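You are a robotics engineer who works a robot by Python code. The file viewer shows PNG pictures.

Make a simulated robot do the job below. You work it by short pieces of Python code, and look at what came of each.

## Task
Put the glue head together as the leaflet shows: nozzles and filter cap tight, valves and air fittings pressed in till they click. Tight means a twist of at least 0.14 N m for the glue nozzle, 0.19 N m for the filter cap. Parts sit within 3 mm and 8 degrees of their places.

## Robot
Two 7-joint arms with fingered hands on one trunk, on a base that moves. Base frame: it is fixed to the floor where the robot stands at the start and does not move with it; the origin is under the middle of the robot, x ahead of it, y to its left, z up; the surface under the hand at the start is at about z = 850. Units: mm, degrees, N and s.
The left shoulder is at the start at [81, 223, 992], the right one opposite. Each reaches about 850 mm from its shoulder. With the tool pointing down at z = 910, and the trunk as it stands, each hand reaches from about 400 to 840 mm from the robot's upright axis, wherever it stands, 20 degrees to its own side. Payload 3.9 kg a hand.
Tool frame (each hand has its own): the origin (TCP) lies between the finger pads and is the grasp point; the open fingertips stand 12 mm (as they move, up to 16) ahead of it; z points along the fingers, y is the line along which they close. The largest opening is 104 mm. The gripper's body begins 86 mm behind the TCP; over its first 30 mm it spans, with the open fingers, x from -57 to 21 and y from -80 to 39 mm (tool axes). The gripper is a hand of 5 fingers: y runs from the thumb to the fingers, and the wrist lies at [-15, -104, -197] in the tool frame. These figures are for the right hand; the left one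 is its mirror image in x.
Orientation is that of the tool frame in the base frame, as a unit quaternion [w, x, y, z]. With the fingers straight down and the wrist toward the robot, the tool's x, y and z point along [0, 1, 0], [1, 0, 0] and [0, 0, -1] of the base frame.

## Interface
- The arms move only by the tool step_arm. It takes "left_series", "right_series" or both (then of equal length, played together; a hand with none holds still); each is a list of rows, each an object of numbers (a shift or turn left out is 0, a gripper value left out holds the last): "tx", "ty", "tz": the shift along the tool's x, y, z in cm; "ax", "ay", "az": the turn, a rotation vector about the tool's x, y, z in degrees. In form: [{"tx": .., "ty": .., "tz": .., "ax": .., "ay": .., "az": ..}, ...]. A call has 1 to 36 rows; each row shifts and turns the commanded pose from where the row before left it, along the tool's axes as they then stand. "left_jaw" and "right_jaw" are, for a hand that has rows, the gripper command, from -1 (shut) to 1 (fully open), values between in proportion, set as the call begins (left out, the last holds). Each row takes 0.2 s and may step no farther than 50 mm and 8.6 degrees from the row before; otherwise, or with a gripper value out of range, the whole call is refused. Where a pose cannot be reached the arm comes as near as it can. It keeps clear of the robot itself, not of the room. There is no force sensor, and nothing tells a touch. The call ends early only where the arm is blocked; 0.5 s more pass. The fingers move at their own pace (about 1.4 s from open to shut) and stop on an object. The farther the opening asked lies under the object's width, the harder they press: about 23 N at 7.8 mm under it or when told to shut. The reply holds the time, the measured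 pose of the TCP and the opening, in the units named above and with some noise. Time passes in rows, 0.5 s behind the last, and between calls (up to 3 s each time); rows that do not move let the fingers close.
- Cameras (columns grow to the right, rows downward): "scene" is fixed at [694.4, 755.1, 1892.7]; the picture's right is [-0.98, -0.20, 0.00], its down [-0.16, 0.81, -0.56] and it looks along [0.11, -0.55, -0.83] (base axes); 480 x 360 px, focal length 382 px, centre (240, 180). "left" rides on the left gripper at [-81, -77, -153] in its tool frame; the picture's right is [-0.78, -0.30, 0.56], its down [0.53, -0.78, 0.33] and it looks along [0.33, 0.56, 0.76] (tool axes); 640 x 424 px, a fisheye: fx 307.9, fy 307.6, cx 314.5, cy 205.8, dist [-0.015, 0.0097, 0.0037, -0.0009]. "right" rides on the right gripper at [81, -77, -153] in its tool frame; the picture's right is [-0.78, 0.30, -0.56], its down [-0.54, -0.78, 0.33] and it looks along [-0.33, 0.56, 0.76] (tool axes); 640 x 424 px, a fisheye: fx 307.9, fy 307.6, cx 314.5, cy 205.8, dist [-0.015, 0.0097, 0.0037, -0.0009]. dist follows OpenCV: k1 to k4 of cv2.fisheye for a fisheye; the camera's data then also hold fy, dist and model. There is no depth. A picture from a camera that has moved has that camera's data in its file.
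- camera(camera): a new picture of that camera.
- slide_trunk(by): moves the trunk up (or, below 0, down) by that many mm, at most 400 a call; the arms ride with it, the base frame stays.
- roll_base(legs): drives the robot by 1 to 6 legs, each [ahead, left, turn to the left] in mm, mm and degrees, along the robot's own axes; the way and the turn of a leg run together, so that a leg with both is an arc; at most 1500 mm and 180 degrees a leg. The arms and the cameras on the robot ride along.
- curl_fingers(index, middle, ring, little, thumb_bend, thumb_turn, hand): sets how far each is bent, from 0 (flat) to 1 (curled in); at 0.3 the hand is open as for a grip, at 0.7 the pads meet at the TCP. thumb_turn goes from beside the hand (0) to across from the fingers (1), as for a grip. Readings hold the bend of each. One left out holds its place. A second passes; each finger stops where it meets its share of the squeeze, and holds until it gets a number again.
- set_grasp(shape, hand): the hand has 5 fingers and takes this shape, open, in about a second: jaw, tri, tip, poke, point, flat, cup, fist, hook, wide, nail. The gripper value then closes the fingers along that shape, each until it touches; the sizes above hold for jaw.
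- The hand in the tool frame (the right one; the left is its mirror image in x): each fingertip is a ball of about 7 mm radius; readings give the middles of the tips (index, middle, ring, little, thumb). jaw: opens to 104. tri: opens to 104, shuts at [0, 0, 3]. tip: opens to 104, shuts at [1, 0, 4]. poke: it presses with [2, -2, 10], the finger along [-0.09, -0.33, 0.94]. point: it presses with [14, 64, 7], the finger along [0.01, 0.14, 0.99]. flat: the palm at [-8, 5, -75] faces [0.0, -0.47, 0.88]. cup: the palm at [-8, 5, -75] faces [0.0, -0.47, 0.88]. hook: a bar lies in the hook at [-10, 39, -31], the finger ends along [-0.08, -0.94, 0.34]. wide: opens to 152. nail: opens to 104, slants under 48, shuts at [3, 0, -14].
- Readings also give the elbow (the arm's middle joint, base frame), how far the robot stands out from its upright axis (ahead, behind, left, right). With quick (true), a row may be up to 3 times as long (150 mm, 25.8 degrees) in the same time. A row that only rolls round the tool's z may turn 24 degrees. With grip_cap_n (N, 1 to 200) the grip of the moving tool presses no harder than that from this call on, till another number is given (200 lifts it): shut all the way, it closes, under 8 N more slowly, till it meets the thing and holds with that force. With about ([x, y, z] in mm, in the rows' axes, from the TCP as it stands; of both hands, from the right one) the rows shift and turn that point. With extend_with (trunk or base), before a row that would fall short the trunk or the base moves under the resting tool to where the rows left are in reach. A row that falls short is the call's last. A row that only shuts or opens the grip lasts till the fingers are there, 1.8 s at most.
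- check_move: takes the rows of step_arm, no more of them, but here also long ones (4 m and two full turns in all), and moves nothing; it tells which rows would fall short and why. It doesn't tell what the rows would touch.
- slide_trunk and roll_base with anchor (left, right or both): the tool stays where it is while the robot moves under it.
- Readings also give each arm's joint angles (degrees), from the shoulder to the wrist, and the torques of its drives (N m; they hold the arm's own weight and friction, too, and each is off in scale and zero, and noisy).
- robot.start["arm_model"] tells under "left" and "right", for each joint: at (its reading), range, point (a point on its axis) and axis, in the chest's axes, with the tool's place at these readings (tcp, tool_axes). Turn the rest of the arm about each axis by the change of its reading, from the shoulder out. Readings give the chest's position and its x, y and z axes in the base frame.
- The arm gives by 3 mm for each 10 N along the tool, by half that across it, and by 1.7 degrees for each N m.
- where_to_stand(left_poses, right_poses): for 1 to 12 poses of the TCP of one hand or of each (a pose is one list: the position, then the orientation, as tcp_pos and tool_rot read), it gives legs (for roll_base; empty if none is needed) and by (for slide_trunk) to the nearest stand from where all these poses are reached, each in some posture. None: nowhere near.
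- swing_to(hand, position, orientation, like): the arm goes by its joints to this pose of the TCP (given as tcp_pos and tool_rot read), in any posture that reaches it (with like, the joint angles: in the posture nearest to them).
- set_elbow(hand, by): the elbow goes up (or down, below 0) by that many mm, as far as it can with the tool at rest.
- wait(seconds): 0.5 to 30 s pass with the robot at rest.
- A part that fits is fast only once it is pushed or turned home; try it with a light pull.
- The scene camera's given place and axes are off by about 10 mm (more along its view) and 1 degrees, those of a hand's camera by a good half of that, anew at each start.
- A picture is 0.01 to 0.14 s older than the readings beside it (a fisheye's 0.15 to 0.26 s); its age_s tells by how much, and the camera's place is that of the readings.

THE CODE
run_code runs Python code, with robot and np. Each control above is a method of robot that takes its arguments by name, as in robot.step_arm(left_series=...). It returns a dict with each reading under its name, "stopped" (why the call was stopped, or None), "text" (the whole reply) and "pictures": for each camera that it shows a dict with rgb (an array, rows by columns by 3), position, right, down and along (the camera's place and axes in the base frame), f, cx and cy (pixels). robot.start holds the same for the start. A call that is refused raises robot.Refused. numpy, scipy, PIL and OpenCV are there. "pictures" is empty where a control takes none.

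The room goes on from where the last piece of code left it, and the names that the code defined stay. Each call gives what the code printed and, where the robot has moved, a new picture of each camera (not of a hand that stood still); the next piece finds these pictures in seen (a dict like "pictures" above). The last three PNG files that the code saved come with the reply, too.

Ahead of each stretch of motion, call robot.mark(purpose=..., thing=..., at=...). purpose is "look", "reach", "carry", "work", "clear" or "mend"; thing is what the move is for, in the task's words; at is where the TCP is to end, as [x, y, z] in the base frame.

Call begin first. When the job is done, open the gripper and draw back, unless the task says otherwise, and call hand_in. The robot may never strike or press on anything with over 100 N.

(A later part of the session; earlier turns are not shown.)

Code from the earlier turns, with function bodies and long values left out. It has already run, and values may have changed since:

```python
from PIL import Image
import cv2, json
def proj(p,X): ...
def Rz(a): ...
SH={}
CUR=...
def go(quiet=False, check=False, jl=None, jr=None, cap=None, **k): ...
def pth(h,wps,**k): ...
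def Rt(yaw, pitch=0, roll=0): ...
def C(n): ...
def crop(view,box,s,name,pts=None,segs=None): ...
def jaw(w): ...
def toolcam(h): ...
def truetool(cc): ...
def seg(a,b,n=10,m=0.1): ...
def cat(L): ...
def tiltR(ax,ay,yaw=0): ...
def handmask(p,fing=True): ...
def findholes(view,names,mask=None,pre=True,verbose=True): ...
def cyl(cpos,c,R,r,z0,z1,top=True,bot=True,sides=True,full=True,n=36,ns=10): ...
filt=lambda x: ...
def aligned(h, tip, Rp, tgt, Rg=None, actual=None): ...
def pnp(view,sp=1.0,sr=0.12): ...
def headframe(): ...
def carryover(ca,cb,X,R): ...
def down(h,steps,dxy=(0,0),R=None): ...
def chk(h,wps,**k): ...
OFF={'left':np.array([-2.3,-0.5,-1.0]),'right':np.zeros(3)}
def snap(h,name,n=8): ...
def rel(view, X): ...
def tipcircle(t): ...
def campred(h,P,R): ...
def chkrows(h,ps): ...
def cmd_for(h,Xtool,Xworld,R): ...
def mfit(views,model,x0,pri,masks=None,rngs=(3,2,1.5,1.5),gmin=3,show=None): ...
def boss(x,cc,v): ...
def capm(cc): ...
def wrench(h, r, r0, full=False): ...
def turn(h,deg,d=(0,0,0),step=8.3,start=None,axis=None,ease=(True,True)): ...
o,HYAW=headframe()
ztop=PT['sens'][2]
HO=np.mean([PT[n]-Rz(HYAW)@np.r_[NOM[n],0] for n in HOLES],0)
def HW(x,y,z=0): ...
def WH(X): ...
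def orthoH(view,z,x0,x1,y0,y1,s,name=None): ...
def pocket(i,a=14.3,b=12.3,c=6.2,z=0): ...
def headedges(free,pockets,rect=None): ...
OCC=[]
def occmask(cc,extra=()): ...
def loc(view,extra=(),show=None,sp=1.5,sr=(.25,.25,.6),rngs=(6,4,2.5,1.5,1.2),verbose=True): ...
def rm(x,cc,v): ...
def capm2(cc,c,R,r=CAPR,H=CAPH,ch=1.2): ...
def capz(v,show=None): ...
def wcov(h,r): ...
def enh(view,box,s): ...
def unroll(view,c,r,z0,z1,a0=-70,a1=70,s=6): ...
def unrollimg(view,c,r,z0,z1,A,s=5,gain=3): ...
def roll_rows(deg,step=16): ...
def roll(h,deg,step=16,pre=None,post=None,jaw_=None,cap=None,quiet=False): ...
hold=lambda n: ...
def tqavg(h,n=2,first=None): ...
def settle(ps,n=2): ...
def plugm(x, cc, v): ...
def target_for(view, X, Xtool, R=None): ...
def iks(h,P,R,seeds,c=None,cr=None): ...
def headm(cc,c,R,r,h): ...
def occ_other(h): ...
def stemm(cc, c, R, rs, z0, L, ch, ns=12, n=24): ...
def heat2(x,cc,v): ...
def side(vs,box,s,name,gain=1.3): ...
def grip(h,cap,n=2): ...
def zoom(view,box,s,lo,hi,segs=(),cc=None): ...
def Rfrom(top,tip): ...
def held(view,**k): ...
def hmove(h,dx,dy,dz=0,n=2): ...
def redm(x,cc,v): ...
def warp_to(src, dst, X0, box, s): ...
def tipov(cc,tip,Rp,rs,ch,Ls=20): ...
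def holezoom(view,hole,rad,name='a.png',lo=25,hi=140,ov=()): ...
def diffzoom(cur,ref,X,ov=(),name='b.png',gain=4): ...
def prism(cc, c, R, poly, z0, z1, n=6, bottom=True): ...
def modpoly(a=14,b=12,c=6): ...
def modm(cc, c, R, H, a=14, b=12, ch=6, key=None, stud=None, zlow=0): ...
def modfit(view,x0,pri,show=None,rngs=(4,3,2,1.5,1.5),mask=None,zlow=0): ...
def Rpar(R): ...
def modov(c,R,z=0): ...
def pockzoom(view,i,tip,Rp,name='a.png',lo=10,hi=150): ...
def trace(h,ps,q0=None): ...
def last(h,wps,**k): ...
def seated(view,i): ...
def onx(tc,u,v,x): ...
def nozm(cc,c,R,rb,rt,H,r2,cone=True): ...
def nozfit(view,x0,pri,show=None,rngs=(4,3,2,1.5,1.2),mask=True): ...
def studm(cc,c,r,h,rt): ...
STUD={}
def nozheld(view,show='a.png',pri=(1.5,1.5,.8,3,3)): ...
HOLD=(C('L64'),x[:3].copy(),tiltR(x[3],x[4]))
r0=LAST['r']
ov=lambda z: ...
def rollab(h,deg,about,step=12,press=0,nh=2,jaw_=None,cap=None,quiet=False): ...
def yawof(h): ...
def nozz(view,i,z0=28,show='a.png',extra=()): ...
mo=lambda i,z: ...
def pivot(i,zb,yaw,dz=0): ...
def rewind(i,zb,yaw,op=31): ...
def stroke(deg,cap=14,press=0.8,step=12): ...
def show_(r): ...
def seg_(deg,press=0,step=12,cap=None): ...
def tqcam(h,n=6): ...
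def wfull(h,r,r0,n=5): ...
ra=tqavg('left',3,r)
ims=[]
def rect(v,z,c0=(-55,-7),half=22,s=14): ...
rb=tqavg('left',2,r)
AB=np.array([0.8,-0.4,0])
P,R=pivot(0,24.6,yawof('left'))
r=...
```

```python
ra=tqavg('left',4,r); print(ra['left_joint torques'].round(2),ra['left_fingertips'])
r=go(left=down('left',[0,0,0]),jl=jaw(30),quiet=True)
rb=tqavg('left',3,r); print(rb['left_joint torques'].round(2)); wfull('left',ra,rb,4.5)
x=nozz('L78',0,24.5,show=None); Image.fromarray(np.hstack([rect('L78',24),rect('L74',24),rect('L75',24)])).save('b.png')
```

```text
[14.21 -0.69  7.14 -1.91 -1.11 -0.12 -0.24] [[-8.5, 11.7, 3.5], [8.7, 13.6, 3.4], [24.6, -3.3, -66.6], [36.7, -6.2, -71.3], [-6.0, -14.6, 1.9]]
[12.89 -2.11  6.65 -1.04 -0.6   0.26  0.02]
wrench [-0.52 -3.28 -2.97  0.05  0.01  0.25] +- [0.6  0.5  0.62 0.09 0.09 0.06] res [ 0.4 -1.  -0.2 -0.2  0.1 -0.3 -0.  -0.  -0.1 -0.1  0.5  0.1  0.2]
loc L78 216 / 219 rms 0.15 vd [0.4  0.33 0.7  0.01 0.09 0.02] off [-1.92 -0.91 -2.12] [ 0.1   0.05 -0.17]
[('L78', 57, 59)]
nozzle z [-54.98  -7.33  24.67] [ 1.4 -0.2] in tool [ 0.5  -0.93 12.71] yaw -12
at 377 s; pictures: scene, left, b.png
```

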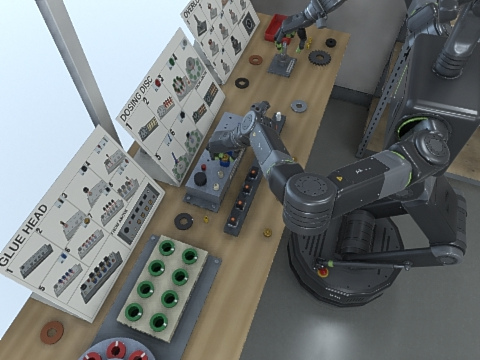

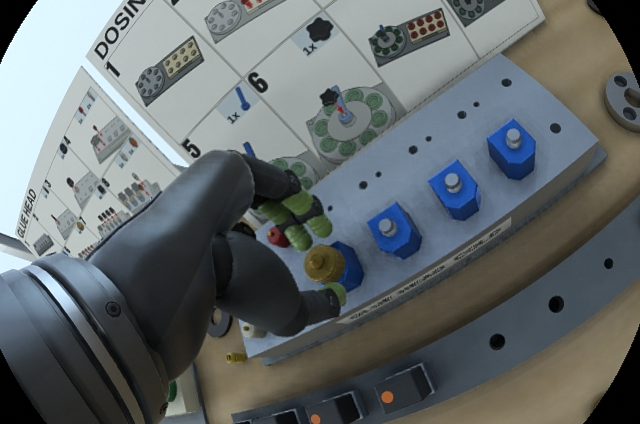

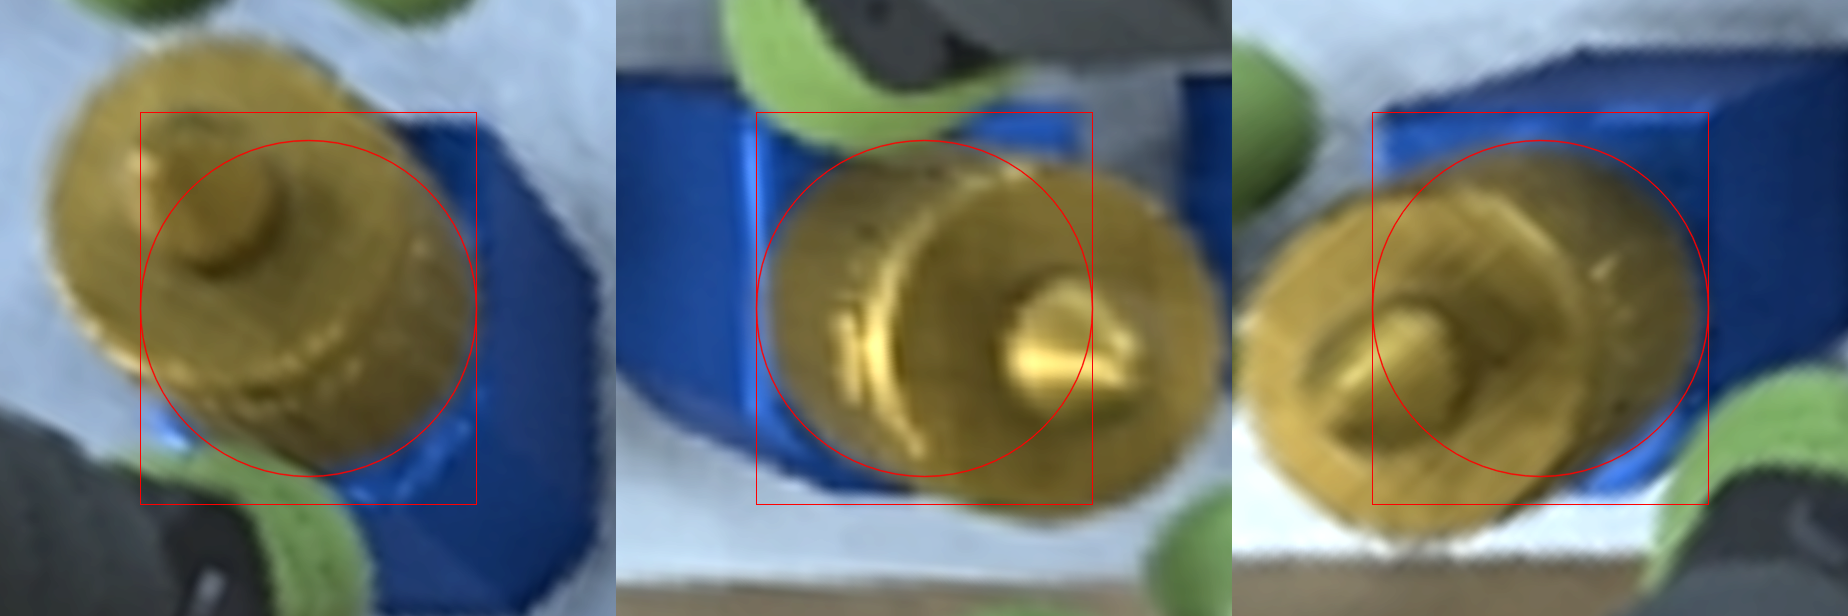

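```python
r=grip('left',20,1); show_(r)
r=rollab('left',-30,AB,step=7.5,nh=1,quiet=True,press=0.3); show_(r)
ra=tqavg('left',3,r); print(ra['left_joint torques'].round(2),ra['left_fingertips'])
snap('left','L79',3); loc('L79'); crop('L79',(262,216,382,316),8,'b.png')
robot.mark(purpose='clear',thing='first nozzle',at=(CUR['left'][0]+[0,0,35]).round().tolist())
r=go(left=down('left',[0,0,0]),jl=jaw(36),quiet=True)
rb=tqavg('left',2,r); print(rb['left_joint torques'].round(2)); wfull('left',ra,rb,3.5)
x=nozz('L80',0,24.5,show=None); Image.fromarray(np.hstack([rect('L80',24),rect('L78',24)])).save('a.png')
```

```text
tips [-9.6, 13.1, 3.8] [8.0, 12.5, 3.3] [0.4, -17.3, 2.8] w 16.7 (array([-1.27, -1.  ]), 16.38, 3.3)
yaw -12 lag -0.09 P [869.4, 67.9, 941.4] tips [-9.6, 13.1, 3.8] [8.0, 12.5, 3.3] [0.4, -17.3, 2.8] tq [13.65, -2.77, 7.41, -0.5, -0.52, 0.32, 0.09]
yaw -42 lag 0.26 P [869.7, 68.8, 941.2] tips [-7.8, 15.1, 3.6] [9.9, 10.7, 3.4] [-2.3, -16.6, 2.9] tq [13.37, -3.19, 7.47, 0.16, 0.09, 1.38, 0.05]
[13.3  -3.31  7.74  0.1   0.14  1.25  0.02] [[-8.4, 13.1, 3.5], [10.7, 11.4, 3.2], [25.3, -5.1, -65.4], [36.5, -6.1, -70.0], [3.0, -16.7, 2.5]]
loc L79 218 / 221 rms 0.16 vd [ 0.02  1.    0.06  0.03  0.12 -0.11] off [-1.08 -0.42 -2.76] [ 0.22 -0.19  0.2 ]
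[12.94 -2.18  7.03 -0.99 -0.18  0.73  0.01]
wrench [ 1.01  2.5  -0.76  0.02 -0.    0.13] +- [0.67 0.58 0.71 0.09 0.09 0.07] res [-0.4 -0.1  0.4  0.1 -0.2 -0.2  0.   0.   0.1 -0.   0.2 -0.   0.1]
loc L80 218 / 220 rms 0.16 vd [ 0.15  1.38 -0.04  0.02  0.08 -0.2 ] off [-2.16 -1.19 -1.91] [0.3  0.01 0.03]
[('L80', 62, 62)]
nozzle z [-55.18  -6.94  24.97] [-0.5 -0.6] in tool [ 0.83 -1.06 12.33] yaw -42
at 386 s; pictures: scene, left, b.png, a.png
```

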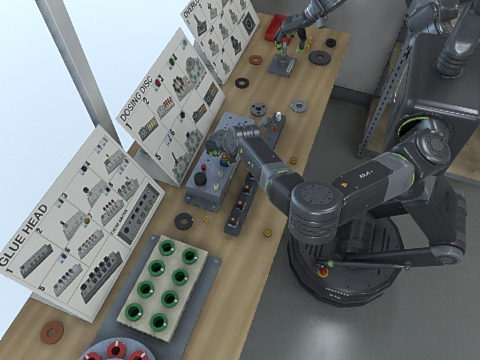

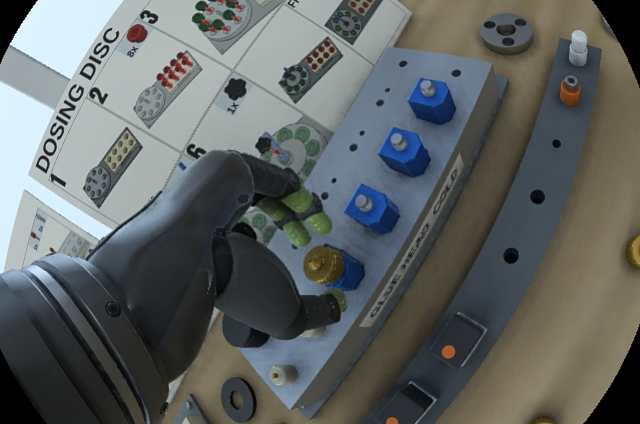

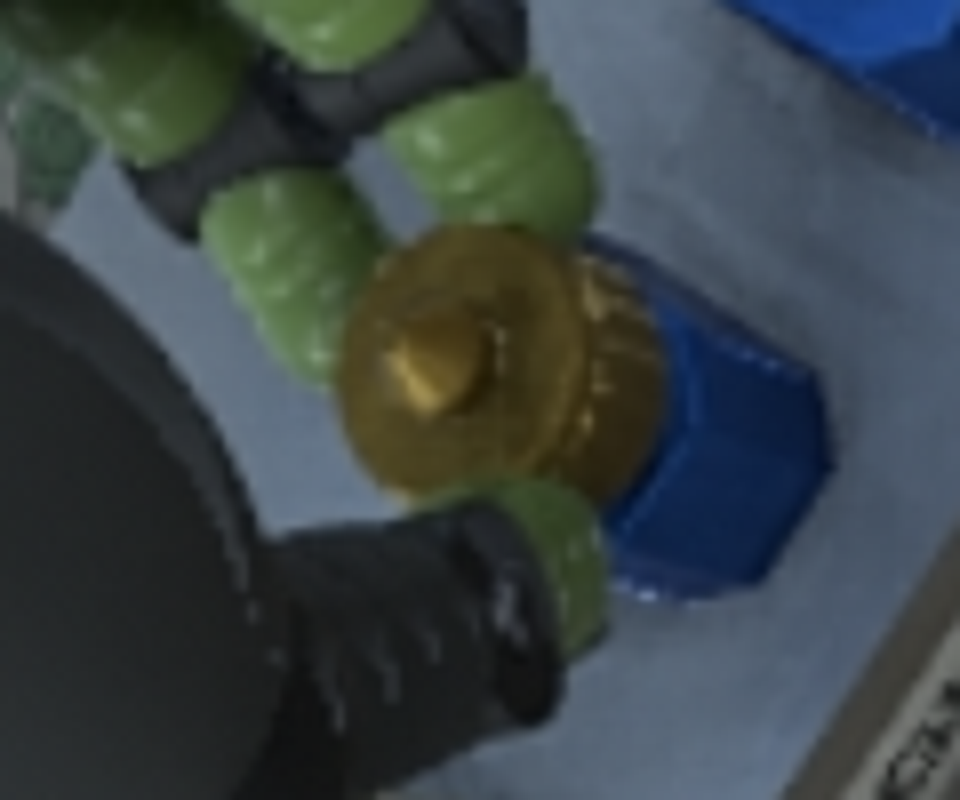

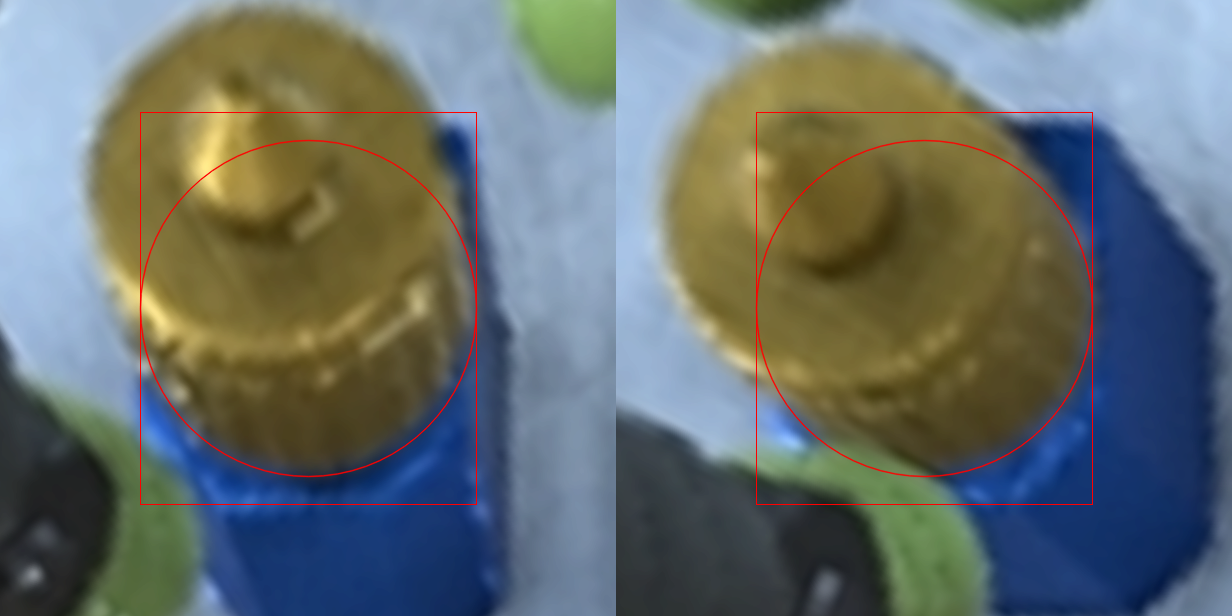

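```python
robot.mark(purpose='work',thing='tighten the first nozzle',at=CUR['left'][0].round().tolist())
r=grip('left',14,1); show_(r)
r=seg_(-40,0.5,step=8); r=seg_(-24,step=8)
ra=tqavg('left',3,r); print(ra['left_joint torques'].round(2),ra['left_fingertips'])
snap('left','L81',3); loc('L81'); crop('L81',(262,216,382,316),8,'b.png')
```

```text
tips [-9.8, 11.0, 3.7] [8.9, 14.4, 4.4] [-0.3, -18.3, 2.9] w 16.3 (array([ 2.1 , -1.33]), 17.14, 3.67)
yaw -42 lag 0.26 P [869.5, 67.8, 941.9] tips [-9.8, 11.0, 3.7] [8.9, 14.4, 4.4] [-0.3, -18.3, 2.9] tq [13.41, -2.34, 7.56, -1.04, -0.2, 0.78, -0.03]
yaw -82 lag 0.38 P [866.6, 70.3, 939.9] tips [-8.2, 11.1, 4.1] [9.9, 13.3, 2.9] [-5.0, -15.6, 3.2] tq [15.26, -0.38, 8.38, -1.77, 0.19, 0.71, -0.24]
yaw -106 lag 0.13 P [864.5, 70.1, 941.6] tips [-9.8, 8.6, 3.2] [9.2, 15.9, 4.1] [-3.3, -16.2, 1.9] tq [16.35, -0.69, 7.79, -1.58, 0.52, 1.06, -0.26]
[16.52 -0.89  7.67 -1.51  0.51  1.02 -0.23] [[-8.2, 9.4, 3.2], [7.9, 14.6, 4.1], [25.4, -5.0, -64.7], [37.0, -4.7, -70.6], [-2.4, -15.5, 1.8]]
loc L81 65 / 68 rms 0.17 vd [ 2.78  1.13 -1.89 -0.32  0.33 -0.19] off [-4.26 -0.54 -3.55] [-0.25  0.63 -0.14]
at 393 s; pictures: scene, left, b.png
```

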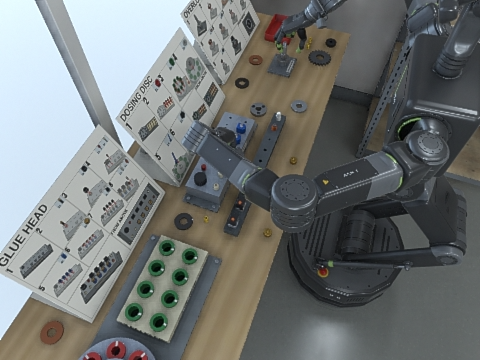

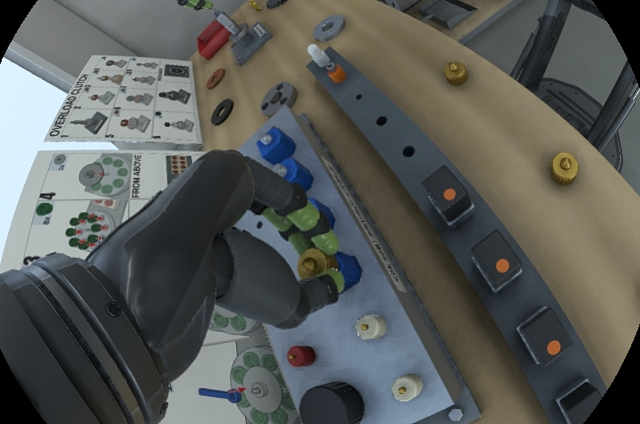

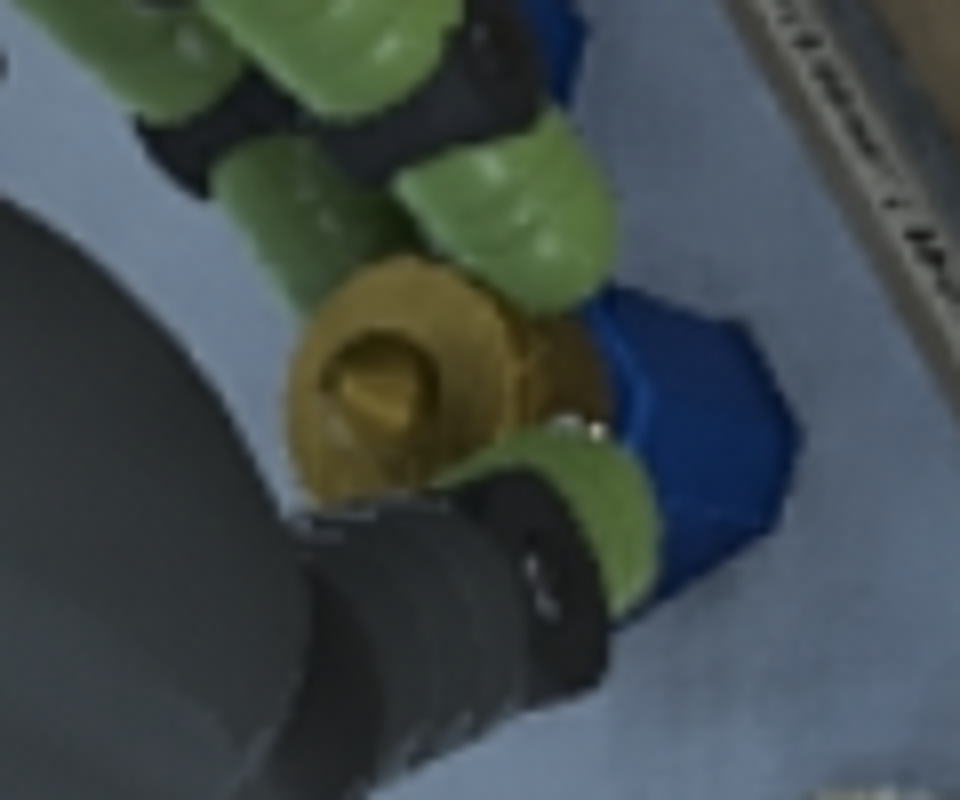

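```python
r=go(left=down('left',[0,0,0]),jl=jaw(32),quiet=True)
rb=tqavg('left',3,r); print(rb['left_joint torques'].round(2)); w=wfull('left',ra,rb,4)
print('tool force',(CUR['left'][1].T@w[:3]).round(1))
x=nozz('L82',0,24.5,show=None); Image.fromarray(np.hstack([rect('L82',24),rect('L81',24)])).save('a.png')
```

```text
[15.33 -0.01  6.75 -0.62  0.72  0.19  0.02]
wrench [-4.18  1.6  -0.28 -0.04 -0.03  0.17] +- [0.52 0.43 0.49 0.08 0.09 0.06] res [-0.2  1.   0.1  0.7  0.1  0.3 -0.1 -0.1  0.1 -0.  -0.4 -0.3  0.2]
tool force [-4.5 -0.4  0.3]
loc L82 67 / 70 rms 0.17 vd [ 1.82  1.63 -2.08 -0.28  0.44 -0.15] off [-2.47 -1.49 -3.76] [-0.25  0.67 -0.32]
[('L82', 58, 59)]
nozzle z [-54.85  -6.94  23.  ] [-1.3  0.6] in tool [ 0.85 -1.28 11.92] yaw -106
at 397 s; pictures: scene, left, a.png
```

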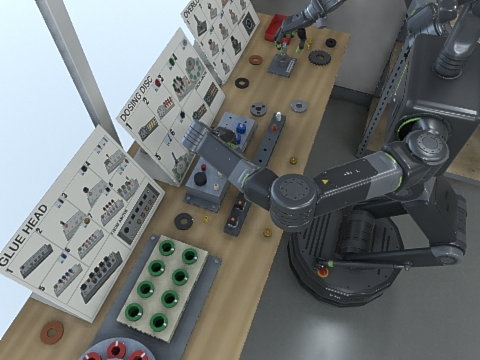

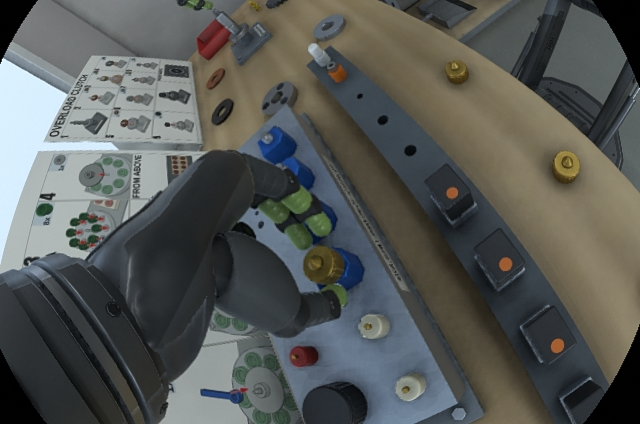

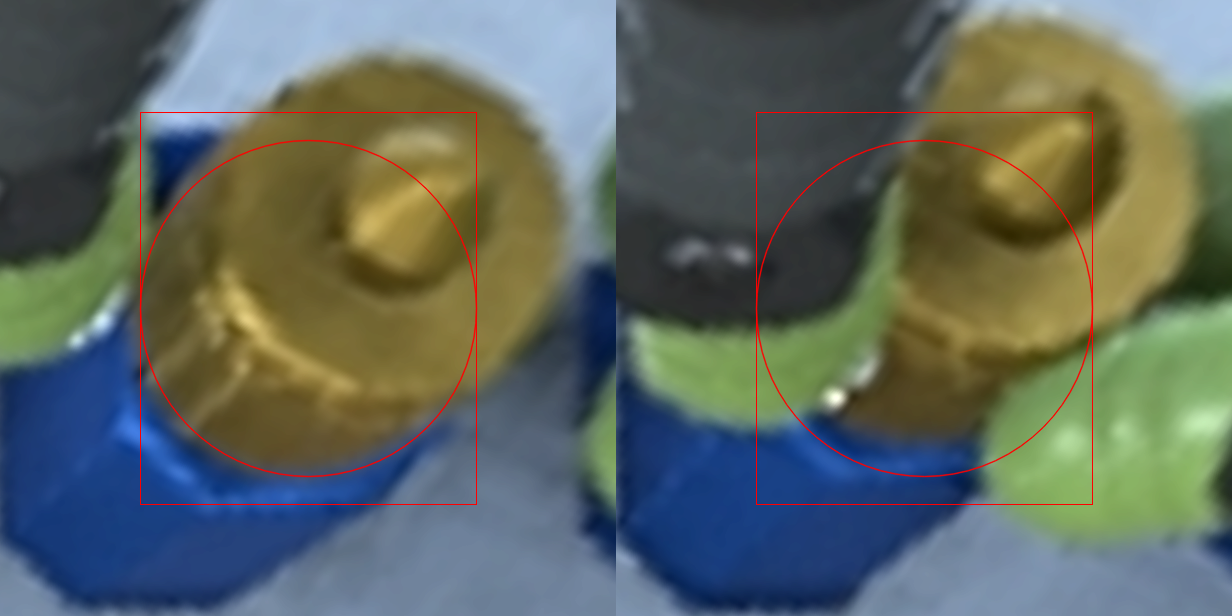

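```python
r=grip('left',20,1); show_(r)
r=seg_(-33,0,step=8); r1=r; r=seg_(-13,step=6)
ra=tqavg('left',2,r); print(ra['left_joint torques'].round(2),ra['left_fingertips'])
robot.mark(purpose='clear',thing='first nozzle',at=(CUR['left'][0]+[0,0,35]).round().tolist())
r=go(left=down('left',[0,0,0]),jl=jaw(36),quiet=True)
rb=tqavg('left',2,r); print(rb['left_joint torques'].round(2)); w=wfull('left',ra,rb,3)
print('tool force',(CUR['left'][1].T@w[:3]).round(1))
x=nozz('L83',0,24.5,show=None); Image.fromarray(np.hstack([rect('L83',24),rect('L74',24)])).save('a.png')
```

```text
tips [-8.7, 13.1, 3.3] [9.1, 15.0, 4.0] [0.4, -15.8, 2.8] w 13.3 (array([1.65, 0.48]), 16.32, 3.37)
yaw -106 lag -0.1 P [867.8, 69.0, 942.1] tips [-8.7, 13.1, 3.3] [9.1, 15.0, 4.0] [0.4, -15.8, 2.8] tq [15.7, -0.92, 6.86, -0.66, 0.77, 0.33, 0.0]
yaw -139 lag 0.48 P [868.7, 67.7, 941.0] tips [-8.1, 15.1, 3.6] [10.6, 12.3, 2.9] [-6.3, -14.9, 3.3] tq [16.8, -0.22, 6.27, 0.32, 1.09, -1.31, -0.04]
yaw -152 lag 0.66 P [869.2, 67.8, 941.2] tips [-9.0, 15.5, 3.7] [10.0, 10.5, 3.2] [-8.2, -14.2, 3.3] tq [16.13, 1.01, 4.73, 0.79, 0.76, -2.48, -0.08]
[16.24  0.63  4.39  0.19  0.66 -2.31 -0.09] [[-9.0, 15.5, 3.7], [10.0, 10.5, 3.2], [25.2, -4.6, -66.1], [36.7, -5.2, -71.0], [-7.6, -15.3, 3.3]]
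[17.45  0.07  5.19 -0.71  0.66 -0.31  0.01]
wrench [ 6.41 -3.96 -1.54 -0.01 -0.02  0.5 ] +- [0.61 0.44 0.57 0.08 0.1  0.06] res [ 0.8  0.8 -0.8  1.   0.2  0.4 -0.   0.2 -0.1 -0.1 -0.1 -0.2  0.5]
tool force [ 6.5 -3.8  1.5]
loc L83 95 / 95 rms 0.14 vd [ 0.28  0.07  0.48  0.16  0.08 -0.05] off [-2.65 -1.92 -2.41] [ 0.09  0.1  -0.03]
[('L83', 61, 62)]
nozzle z [-54.85  -7.19  25.25] [0.8 0.5] in tool [ 0.11 -1.12 11.03] yaw -152
at 405 s; pictures: scene, left, a.png
```

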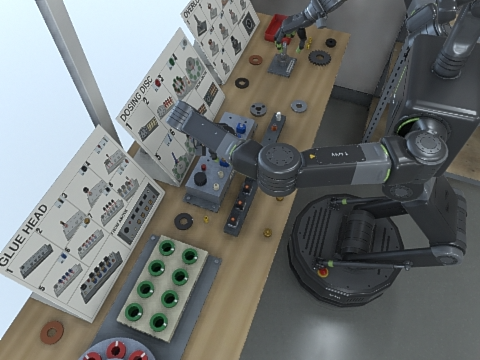

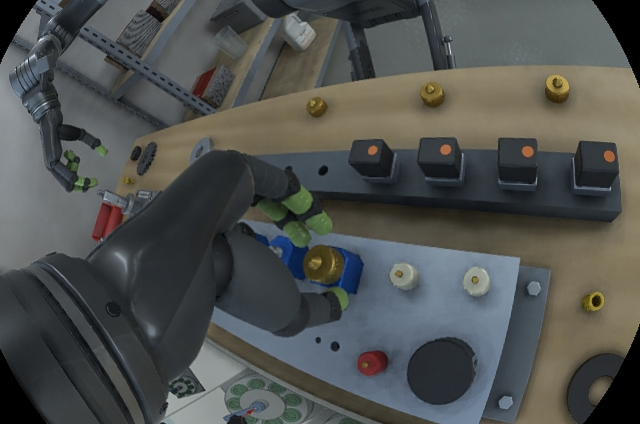

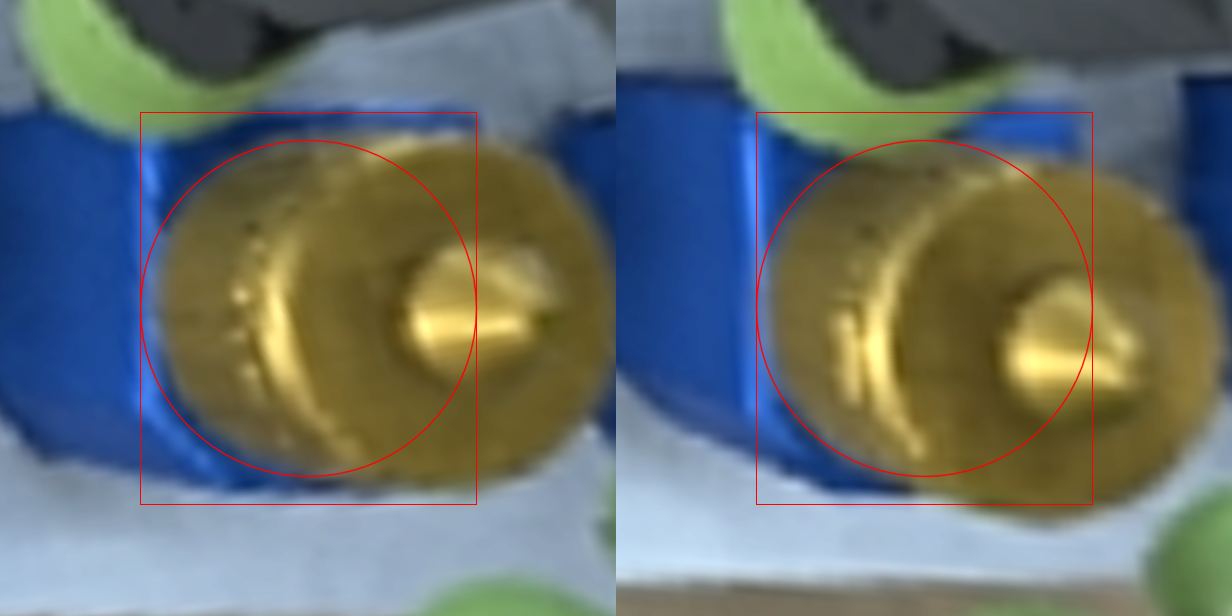

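```python
OCC[:]=[o for o in OCC if np.linalg.norm(np.array(o[0])[:2]-HW(-55,-7)[:2])>1]+[(HW(-55,-7),17,ztop,ztop+42)]
NZ=[np.array([657.63,-16.45,850.3]),np.array([685.27,130.77,850.3]),np.array([706.9,257.2,850.3])]
OFF['left']=np.array([-2.0,-1.0,-2.0])
def tonozzle(n,view,yaw=-40):
    Rg=Rt(yaw); Pg=cmd_for('left',[0.8,-0.4,12.6],n,Rg)
    robot.mark(purpose='reach',thing='next nozzle',at=Pg.round().tolist())
    P,R=CUR['left']; y0=yawof('left'); mid=0.35*P+0.65*Pg
    ps=pth('left',[(P+[0,0,26],R),(np.array([mid[0],mid[1],975.]),Rt(y0+0.6*(yaw-y0))),(Pg+[0,0,62],Rt(yaw+0.06*(y0-yaw))),(Pg+[0,0,28],Rg)],v=24,w=8.2,blend=12)
    r=go(left=settle(ps),jl=jaw(38)); snap('left',view)
    x=nozfit(view,list(n)+[0,0],[3,3,.7,.1,.1],show='a.png',rngs=(6,4,3,2,1.5)); print(x.round(2)); return x
x=tonozzle(NZ[2],'L84')
```

```text
left P [706.7 256.6 891.1] err [-2.  -0.7 -1.8] rerr [ 0.  -0.1 -0.2] w 35.8 q [90.4, 102.0, -106.9, 126.8, 83.9, -38.2, -8.2] tq [2.83, 0.04, 5.77, 0.54, 0.03, 0.83, 0.04] elb [388.3, 483.6, 1169.9]
t 409.5 stopped None chest [312.2, -57.5, 1175.5]
[('L84', 59, 63)]
[707.49 257.6  850.01  -0.01  -0.02]
at 410 s; pictures: scene, left, a.png
```

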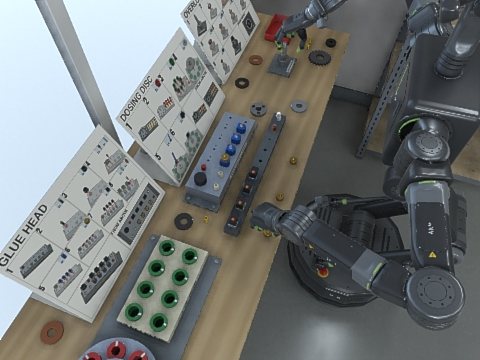

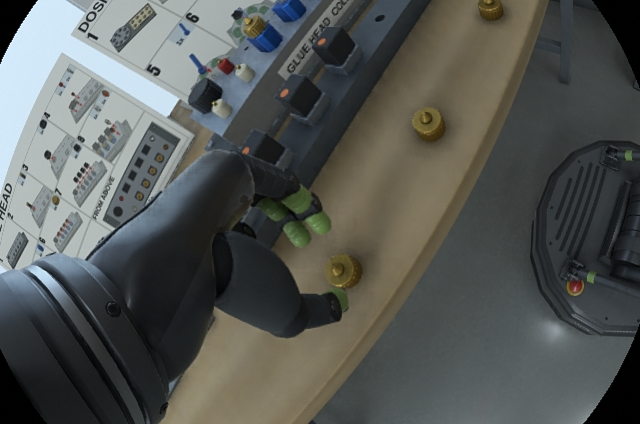

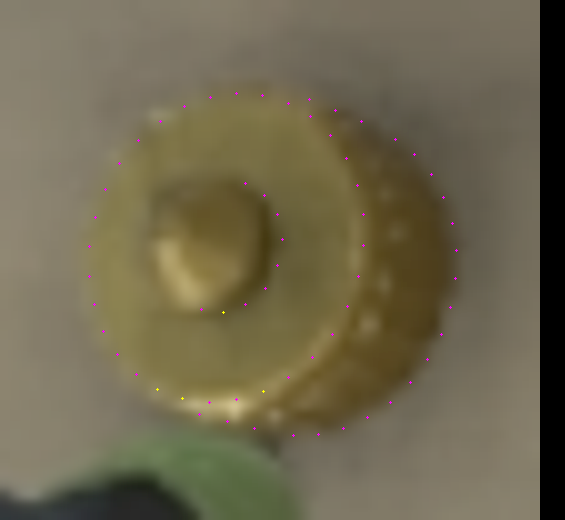

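```python
def picknoz(x,v0,v1,v2):
    global HOLD
    Rg=CUR['left'][1]; Pg=target_for(v0,[x[0],x[1],850.3],[0.6,-0.3,12.3],Rg)
    r=go(left=settle(pth('left',[(Pg+[0,0,14],Rg),(Pg,Rg)],v=10,blend=6)),quiet=True)
    snap('left',v1,4); x2=nozfit(v1,x,[3,3,.7,.1,.1]); Pt,Rr=truetool(C(v1)); tt=Rr.T@(x2[:3]-Pt); print('open: bottom in tool',tt.round(2),r['left_tcp_pos'])
    e=tt-[0.6,-0.3,12.4]
    if abs(e[0])>1.2 or abs(e[1])>1.8 or abs(e[2])>0.9:
        go(left=settle([(CUR['left'][0]+Rg@e,Rg)],1),quiet=True)
    r=grip('left',14); snap('left',v2)
    x3=nozfit(v2,x2,[2,2,.7,2,2],show='b.png'); Pt,Rr=truetool(C(v2)); Rp=tiltR(x3[3],x3[4]); Xt=Rr.T@(x3[:3]-Pt); print('held: bottom in tool',Xt.round(2),'tilt',x3[3:].round(1))
    HOLD=(C(v2),x3[:3].copy(),Rp); return Xt
Xt=picknoz(x,'L84','L85','L86')
```

```text
[('L85', 61, 63)]
open: bottom in tool [-0.67 -2.62 12.11] [707.7, 255.9, 862.1]
tips [-8.9, 14.4, 2.8] [9.7, 15.7, 3.9] [-1.2, -15.8, 2.6] w 16.5 (array([1.39, 0.94]), 16.94, 3.1)
[('L86', 38, 39)]
held: bottom in tool [ 0.79  0.55 11.81] tilt [-1.   2.5]
at 414 s; pictures: scene, left, b.png
```

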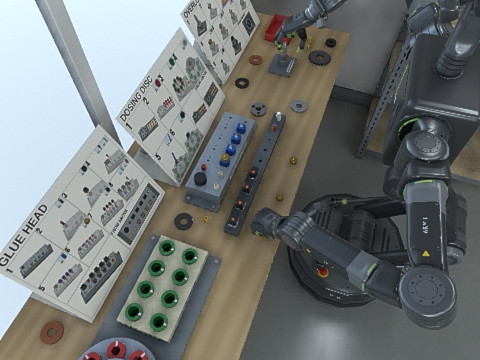

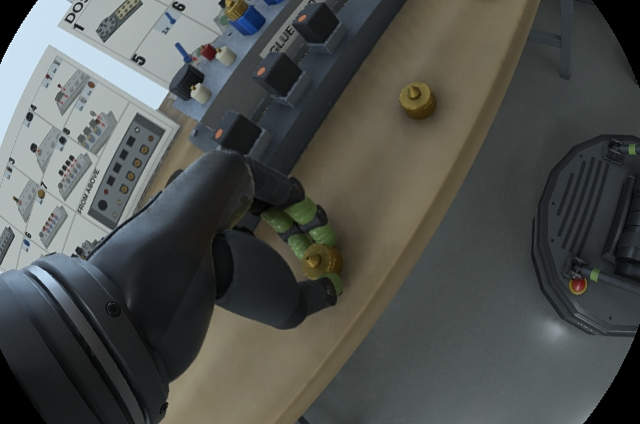

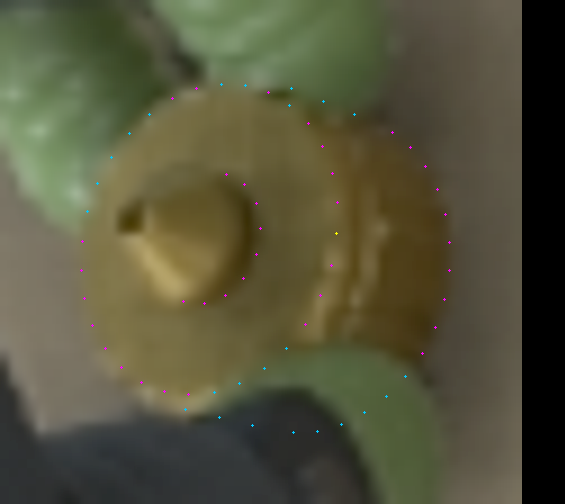

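```python
def carrynoz(i,Xt,view,yaw=75):
    global HOLD
    Rg=Rt(yaw); s=STUD[i][:3].copy(); s[2]=ztop+39.5
    Pg=s-Rg@Xt-np.array([-1.9,-0.3,-3.0])
    robot.mark(purpose='carry',thing='nozzle to its stud',at=Pg.round().tolist())
    P,R=CUR['left']; y0=yawof('left'); mid=0.7*P+0.3*Pg
    ps=pth('left',[(P+[0,0,25],R),(np.array([mid[0],mid[1],968.]),Rt(y0+0.45*(yaw-y0))),(Pg+[-22,5,24],Rt(yaw-6)),(Pg+[0,0,12],Rg),(Pg,Rg)],v=26,w=8.2,blend=14)
    r=go(left=settle(ps)); c,tip,Rp=held(view)
    x=nozfit(view,list(tip)+[0,0],[2,2,.6,3,3],show='a.png'); print('fit',WH(x[:3]).round(2),x[3:].round(2),'stud',WH(STUD[i][:3]).round(2),r['left_fingertips'])
    HOLD=(C(view),x[:3].copy(),tiltR(x[3],x[4])); return x
x=carrynoz(1,Xt,'L87')
```

```text
left P [859.7  21.5 955.7] err [-2.6 -1.2 -3.4] rerr [-0.  -0.2 -0.1] w 14.2 q [105.8, 17.8, -115.0, 85.5, 85.2, -102.1, 147.2] tq [16.45, 0.65, 5.58, -1.55, -0.48, -0.66, 0.02] elb [707.5, 190.2, 1249.1]
t 418.8 stopped None chest [313.0, -59.4, 1180.6]
loc L87 191 / 191 rms 0.12 vd [ 2.03 -0.23 -0.58 -0.27  0.1  -0.07] off [-0.75 -1.63 -4.17] [-0.06 -0.1  -0.22]
tip [-53.88 -56.01  38.32] tilt [ -3.6   0.2 125.5]
[('L87', 36, 40)]
fit [-54.63 -56.28  38.8 ] [1.08 0.25] stud [-55.28 -54.91  24.98] [[-8.6, 13.3, 2.8], [9.6, 14.3, 4.5], [25.0, -3.9, -66.5], [37.5, -6.3, -70.3], [1.4, -16.0, 3.6]]
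at 419 s; pictures: scene, left, a.png
```

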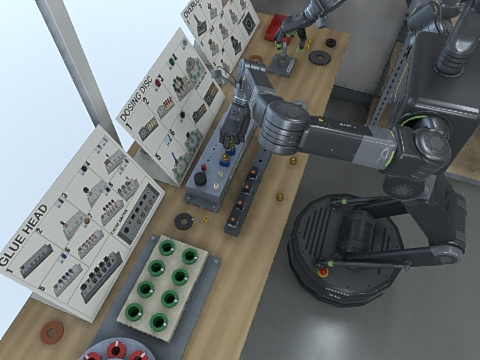

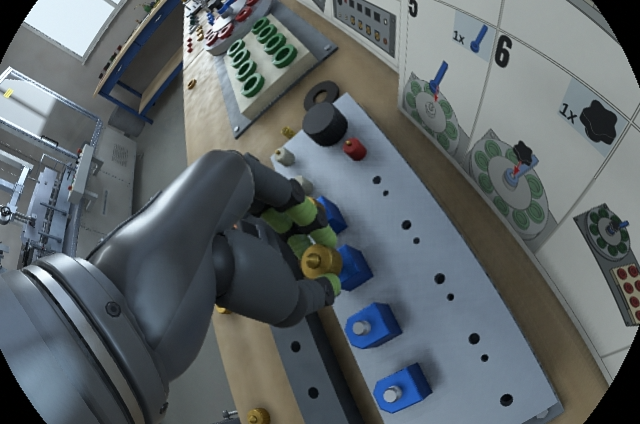

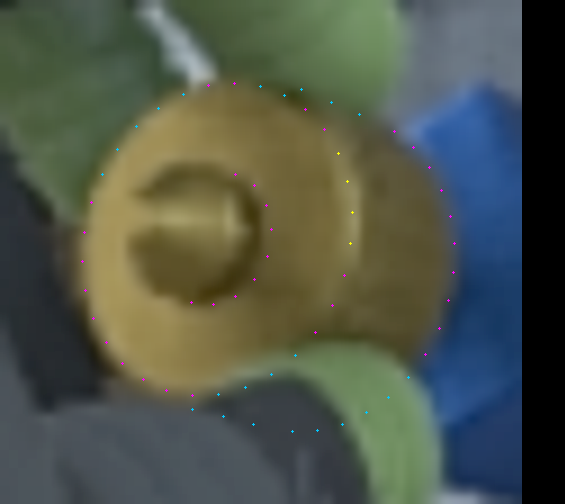

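```python
def seatnoz(i,x,names):
    global r0
    s=WH(STUD[i][:3]); e=s[:2]-WH(x[:3])[:2]; d=Rz(HYAW)@np.r_[e-[-0.2,0.6],0]; dz=WH(x[:3])[2]-34.2+0.8
    r=go(left=settle(down('left',[dz/3]*3,dxy=d[:2])),quiet=True); r0=r
    x=nozheld(names[0],pri=(1.5,1.5,.3,3,3)); e=s[:2]-WH(x[:3])[:2]; print('err',e.round(2))
    if np.linalg.norm(e)>1.6: return None
    d=Rz(HYAW)@np.r_[e,0]; dz=WH(x[:3])[2]-29.5+2.2
    r=go(left=settle(down('left',[0]+[dz/5]*5,dxy=d[:2])),quiet=True); print(wrench('left',r,r0),r['left_fingertips'])
    x=nozheld(names[1]); y=nozfit(names[1],list(HW(s[0],s[1],29.5))+[0,0],[.12,.12,3,1,1]); Pt,Rr=truetool(C(names[1])); ab=Rr.T@(y[:3]-Pt); print('on axis z',WH(y[:3]).round(2),y[3:].round(1),'in tool',ab.round(2)); return ab
ab=seatnoz(1,x,['L88','L89'])
```

```text
loc L88 192 / 192 rms 0.13 vd [ 0.37  1.37 -0.33 -0.16  0.01 -0.14] off [-2.21 -0.4  -2.8 ] [-0.04 -0.06 -0.22]
tip [-56.75 -54.57  34.77] tilt [ 1.1  0.4 10.5]
[('L88', 39, 40)]
fit [-56.68 -54.64  34.92] [1.02 0.66] top [-56.49 -54.84  48.02]
err [ 1.41 -0.27]
[ 0.08 -0.48  3.31  0.14 -0.02  0.02] [[-8.7, 13.3, 2.8], [9.6, 14.3, 4.5], [25.0, -3.9, -66.5], [37.5, -6.3, -70.3], [1.4, -16.0, 3.6]]
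loc L89 190 / 190 rms 0.15 vd [ 0.88  1.42 -0.69 -0.07  0.01 -0.03] off [-2.09 -0.12 -1.29] [-0.01 -0.15 -0.22]
tip [-55.26 -54.52  28.66] tilt [ 1.1  0.3 10.5]
[('L89', 37, 37)]
fit [-54.9  -54.84  29.84] [2.4  1.99] top [-54.35 -55.29  42.92]
[('L89', 38, 38)]
on axis z [-55.17 -54.85  29.16] [-0.6  0.2] in tool [ 1.4  -0.1  10.83]
at 422 s; pictures: scene, left, a.png
```

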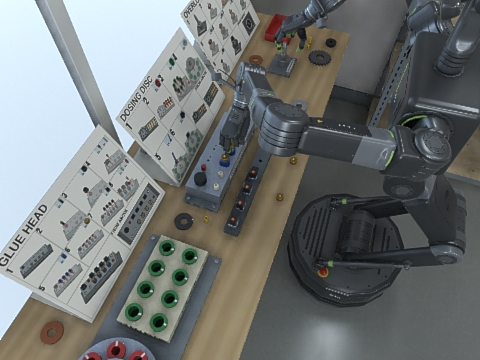

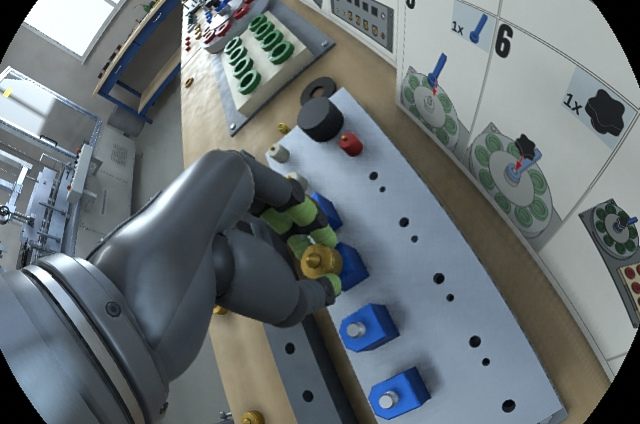

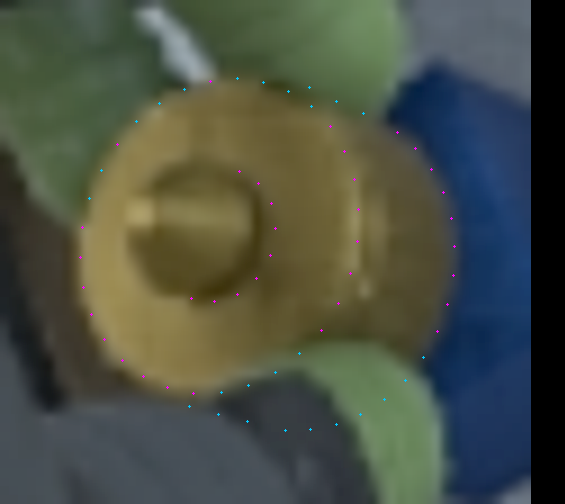

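```python
robot.mark(purpose='work',thing='screw the second nozzle on',at=CUR['left'][0].round().tolist())
AB=np.array([1.2,-0.3,0]); PIVOFF=np.array([-2.4,-1.1,-2.3])
r=rollab('left',-238,[ab[0],ab[1],0],press=0.8,nh=1,quiet=True); show_(r)
r=rewind(1,28.4,35,op=30); x=nozz('L90',1,28.4)
r=stroke(-198); r=rewind(1,27.6,35,op=30); x=nozz('L91',1,27.6,show='b.png')
```

```text
yaw -163 lag -0.33 P [859.5, 22.0, 943.2] tips [-8.7, 13.3, 2.8] [9.6, 14.3, 4.5] [-0.1, -15.2, 3.0] tq [17.08, -1.1, 4.06, -0.32, 0.54, -0.44, -0.04]
loc L90 222 / 222 rms 0.16 vd [-0.08 -0.09 -0.63 -0.03 -0.08 -0.  ] off [-2.5  -0.99 -2.96] [ 0.06 -0.29  0.09]
[('L90', 56, 57)]
nozzle z [-55.23 -54.97  28.58] [ 0.2 -0.1] in tool [ 0.99 -0.34 11.76] yaw 35
yaw -163 P [858.1, 22.9, 945.4] tips [-9.1, 10.1, 4.2] [8.5, 15.2, 4.2] [0.4, -17.0, 2.8] w 15.0 tq [18.91, -0.02, 5.17, -0.25, 0.87, -0.43, 0.06]
loc L91 219 / 220 rms 0.17 vd [ 0.74 -0.02  0.11 -0.09 -0.18 -0.09] off [-1.69 -1.18 -2.49] [ 0.18 -0.08 -0.07]
[('L91', 58, 59)]
nozzle z [-55.32 -54.96  27.86] [ 0.1 -0.7] in tool [ 1.64 -0.94 12.15] yaw 35
at 442 s; pictures: scene, left, a.png, b.png
```

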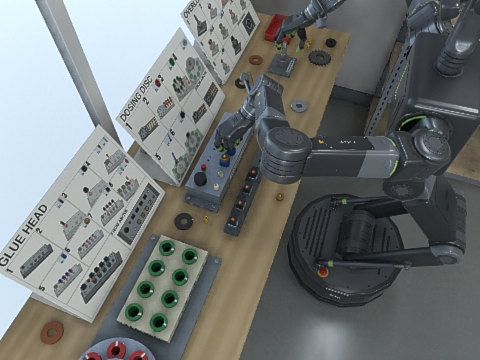

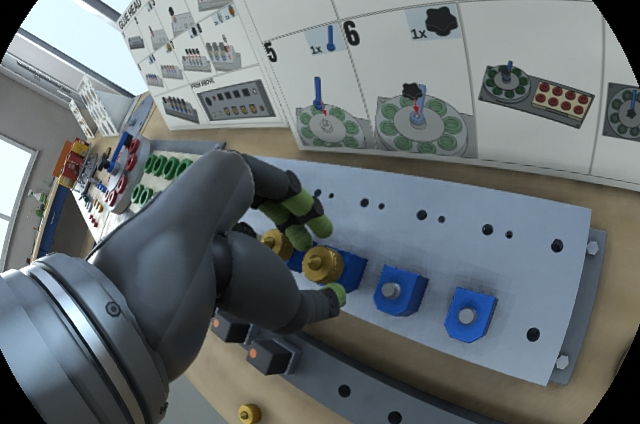

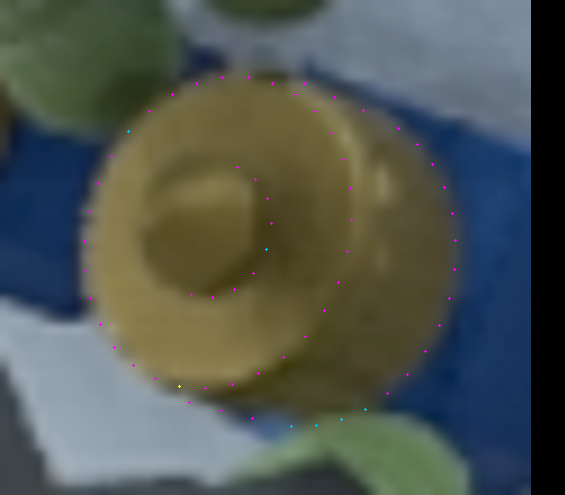

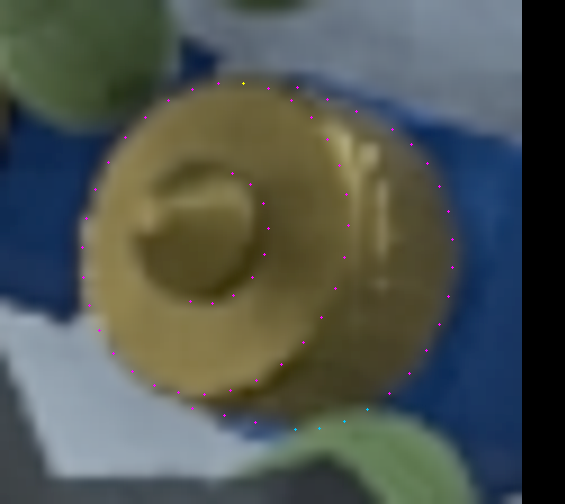

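```python
for k,zb in enumerate((27.0,26.2,25.3)):
    r=stroke(-198)
    if k==2: AB=np.array([0.6,-0.4,0])
    r=rewind(1,zb,35,op=30); x=nozz('L%d'%(92+k),1,zb,show='a.png' if k==2 else None)
```

```text
yaw -163 P [857.8, 24.7, 944.1] tips [-8.6, 12.2, 4.1] [9.0, 14.2, 3.1] [-1.1, -17.2, 2.8] w 15.4 tq [18.23, -0.6, 4.95, -0.37, 0.68, -0.38, 0.05]
loc L92 220 / 222 rms 0.15 vd [-0.61  0.98  0.42 -0.11 -0.1   0.08] off [-2.22 -0.7  -3.01] [ 0.12 -0.07 -0.04]
[('L92', 59, 60)]
nozzle z [-55.26 -54.96  26.84] [ 0.1 -0.2] in tool [ 0.91 -0.74 12.04] yaw 35
yaw -163 P [859.1, 23.4, 943.6] tips [-8.9, 13.4, 2.6] [10.0, 14.3, 3.2] [0.4, -16.6, 3.1] w 16.7 tq [17.69, -0.25, 4.97, 0.11, 0.93, -0.42, 0.08]
loc L93 219 / 221 rms 0.17 vd [ 0.94  0.69  0.94 -0.01 -0.1   0.04] off [-2.06 -0.64 -1.93] [ 0.29 -0.26 -0.21]
[('L93', 58, 58)]
nozzle z [-55.09 -54.95  26.21] [0.1 0.3] in tool [ 0.83 -0.83 12.95] yaw 35
yaw -163 P [860.0, 23.2, 942.5] tips [-8.0, 13.9, 3.4] [9.3, 14.1, 3.6] [0.4, -17.5, 3.0] w 15.8 tq [19.03, -0.24, 5.64, -0.06, 0.66, -0.29, 0.05]
loc L94 222 / 223 rms 0.16 vd [ 0.55  0.32  0.03  0.01 -0.07  0.04] off [-2.48 -0.93 -2.87] [ 0.22 -0.33 -0.14]
[('L94', 58, 59)]
nozzle z [-55.26 -54.96  25.35] [ 0.2 -0.3] in tool [ 0.36 -0.54 11.97] yaw 35
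at 473 s; pictures: scene, a.png
```

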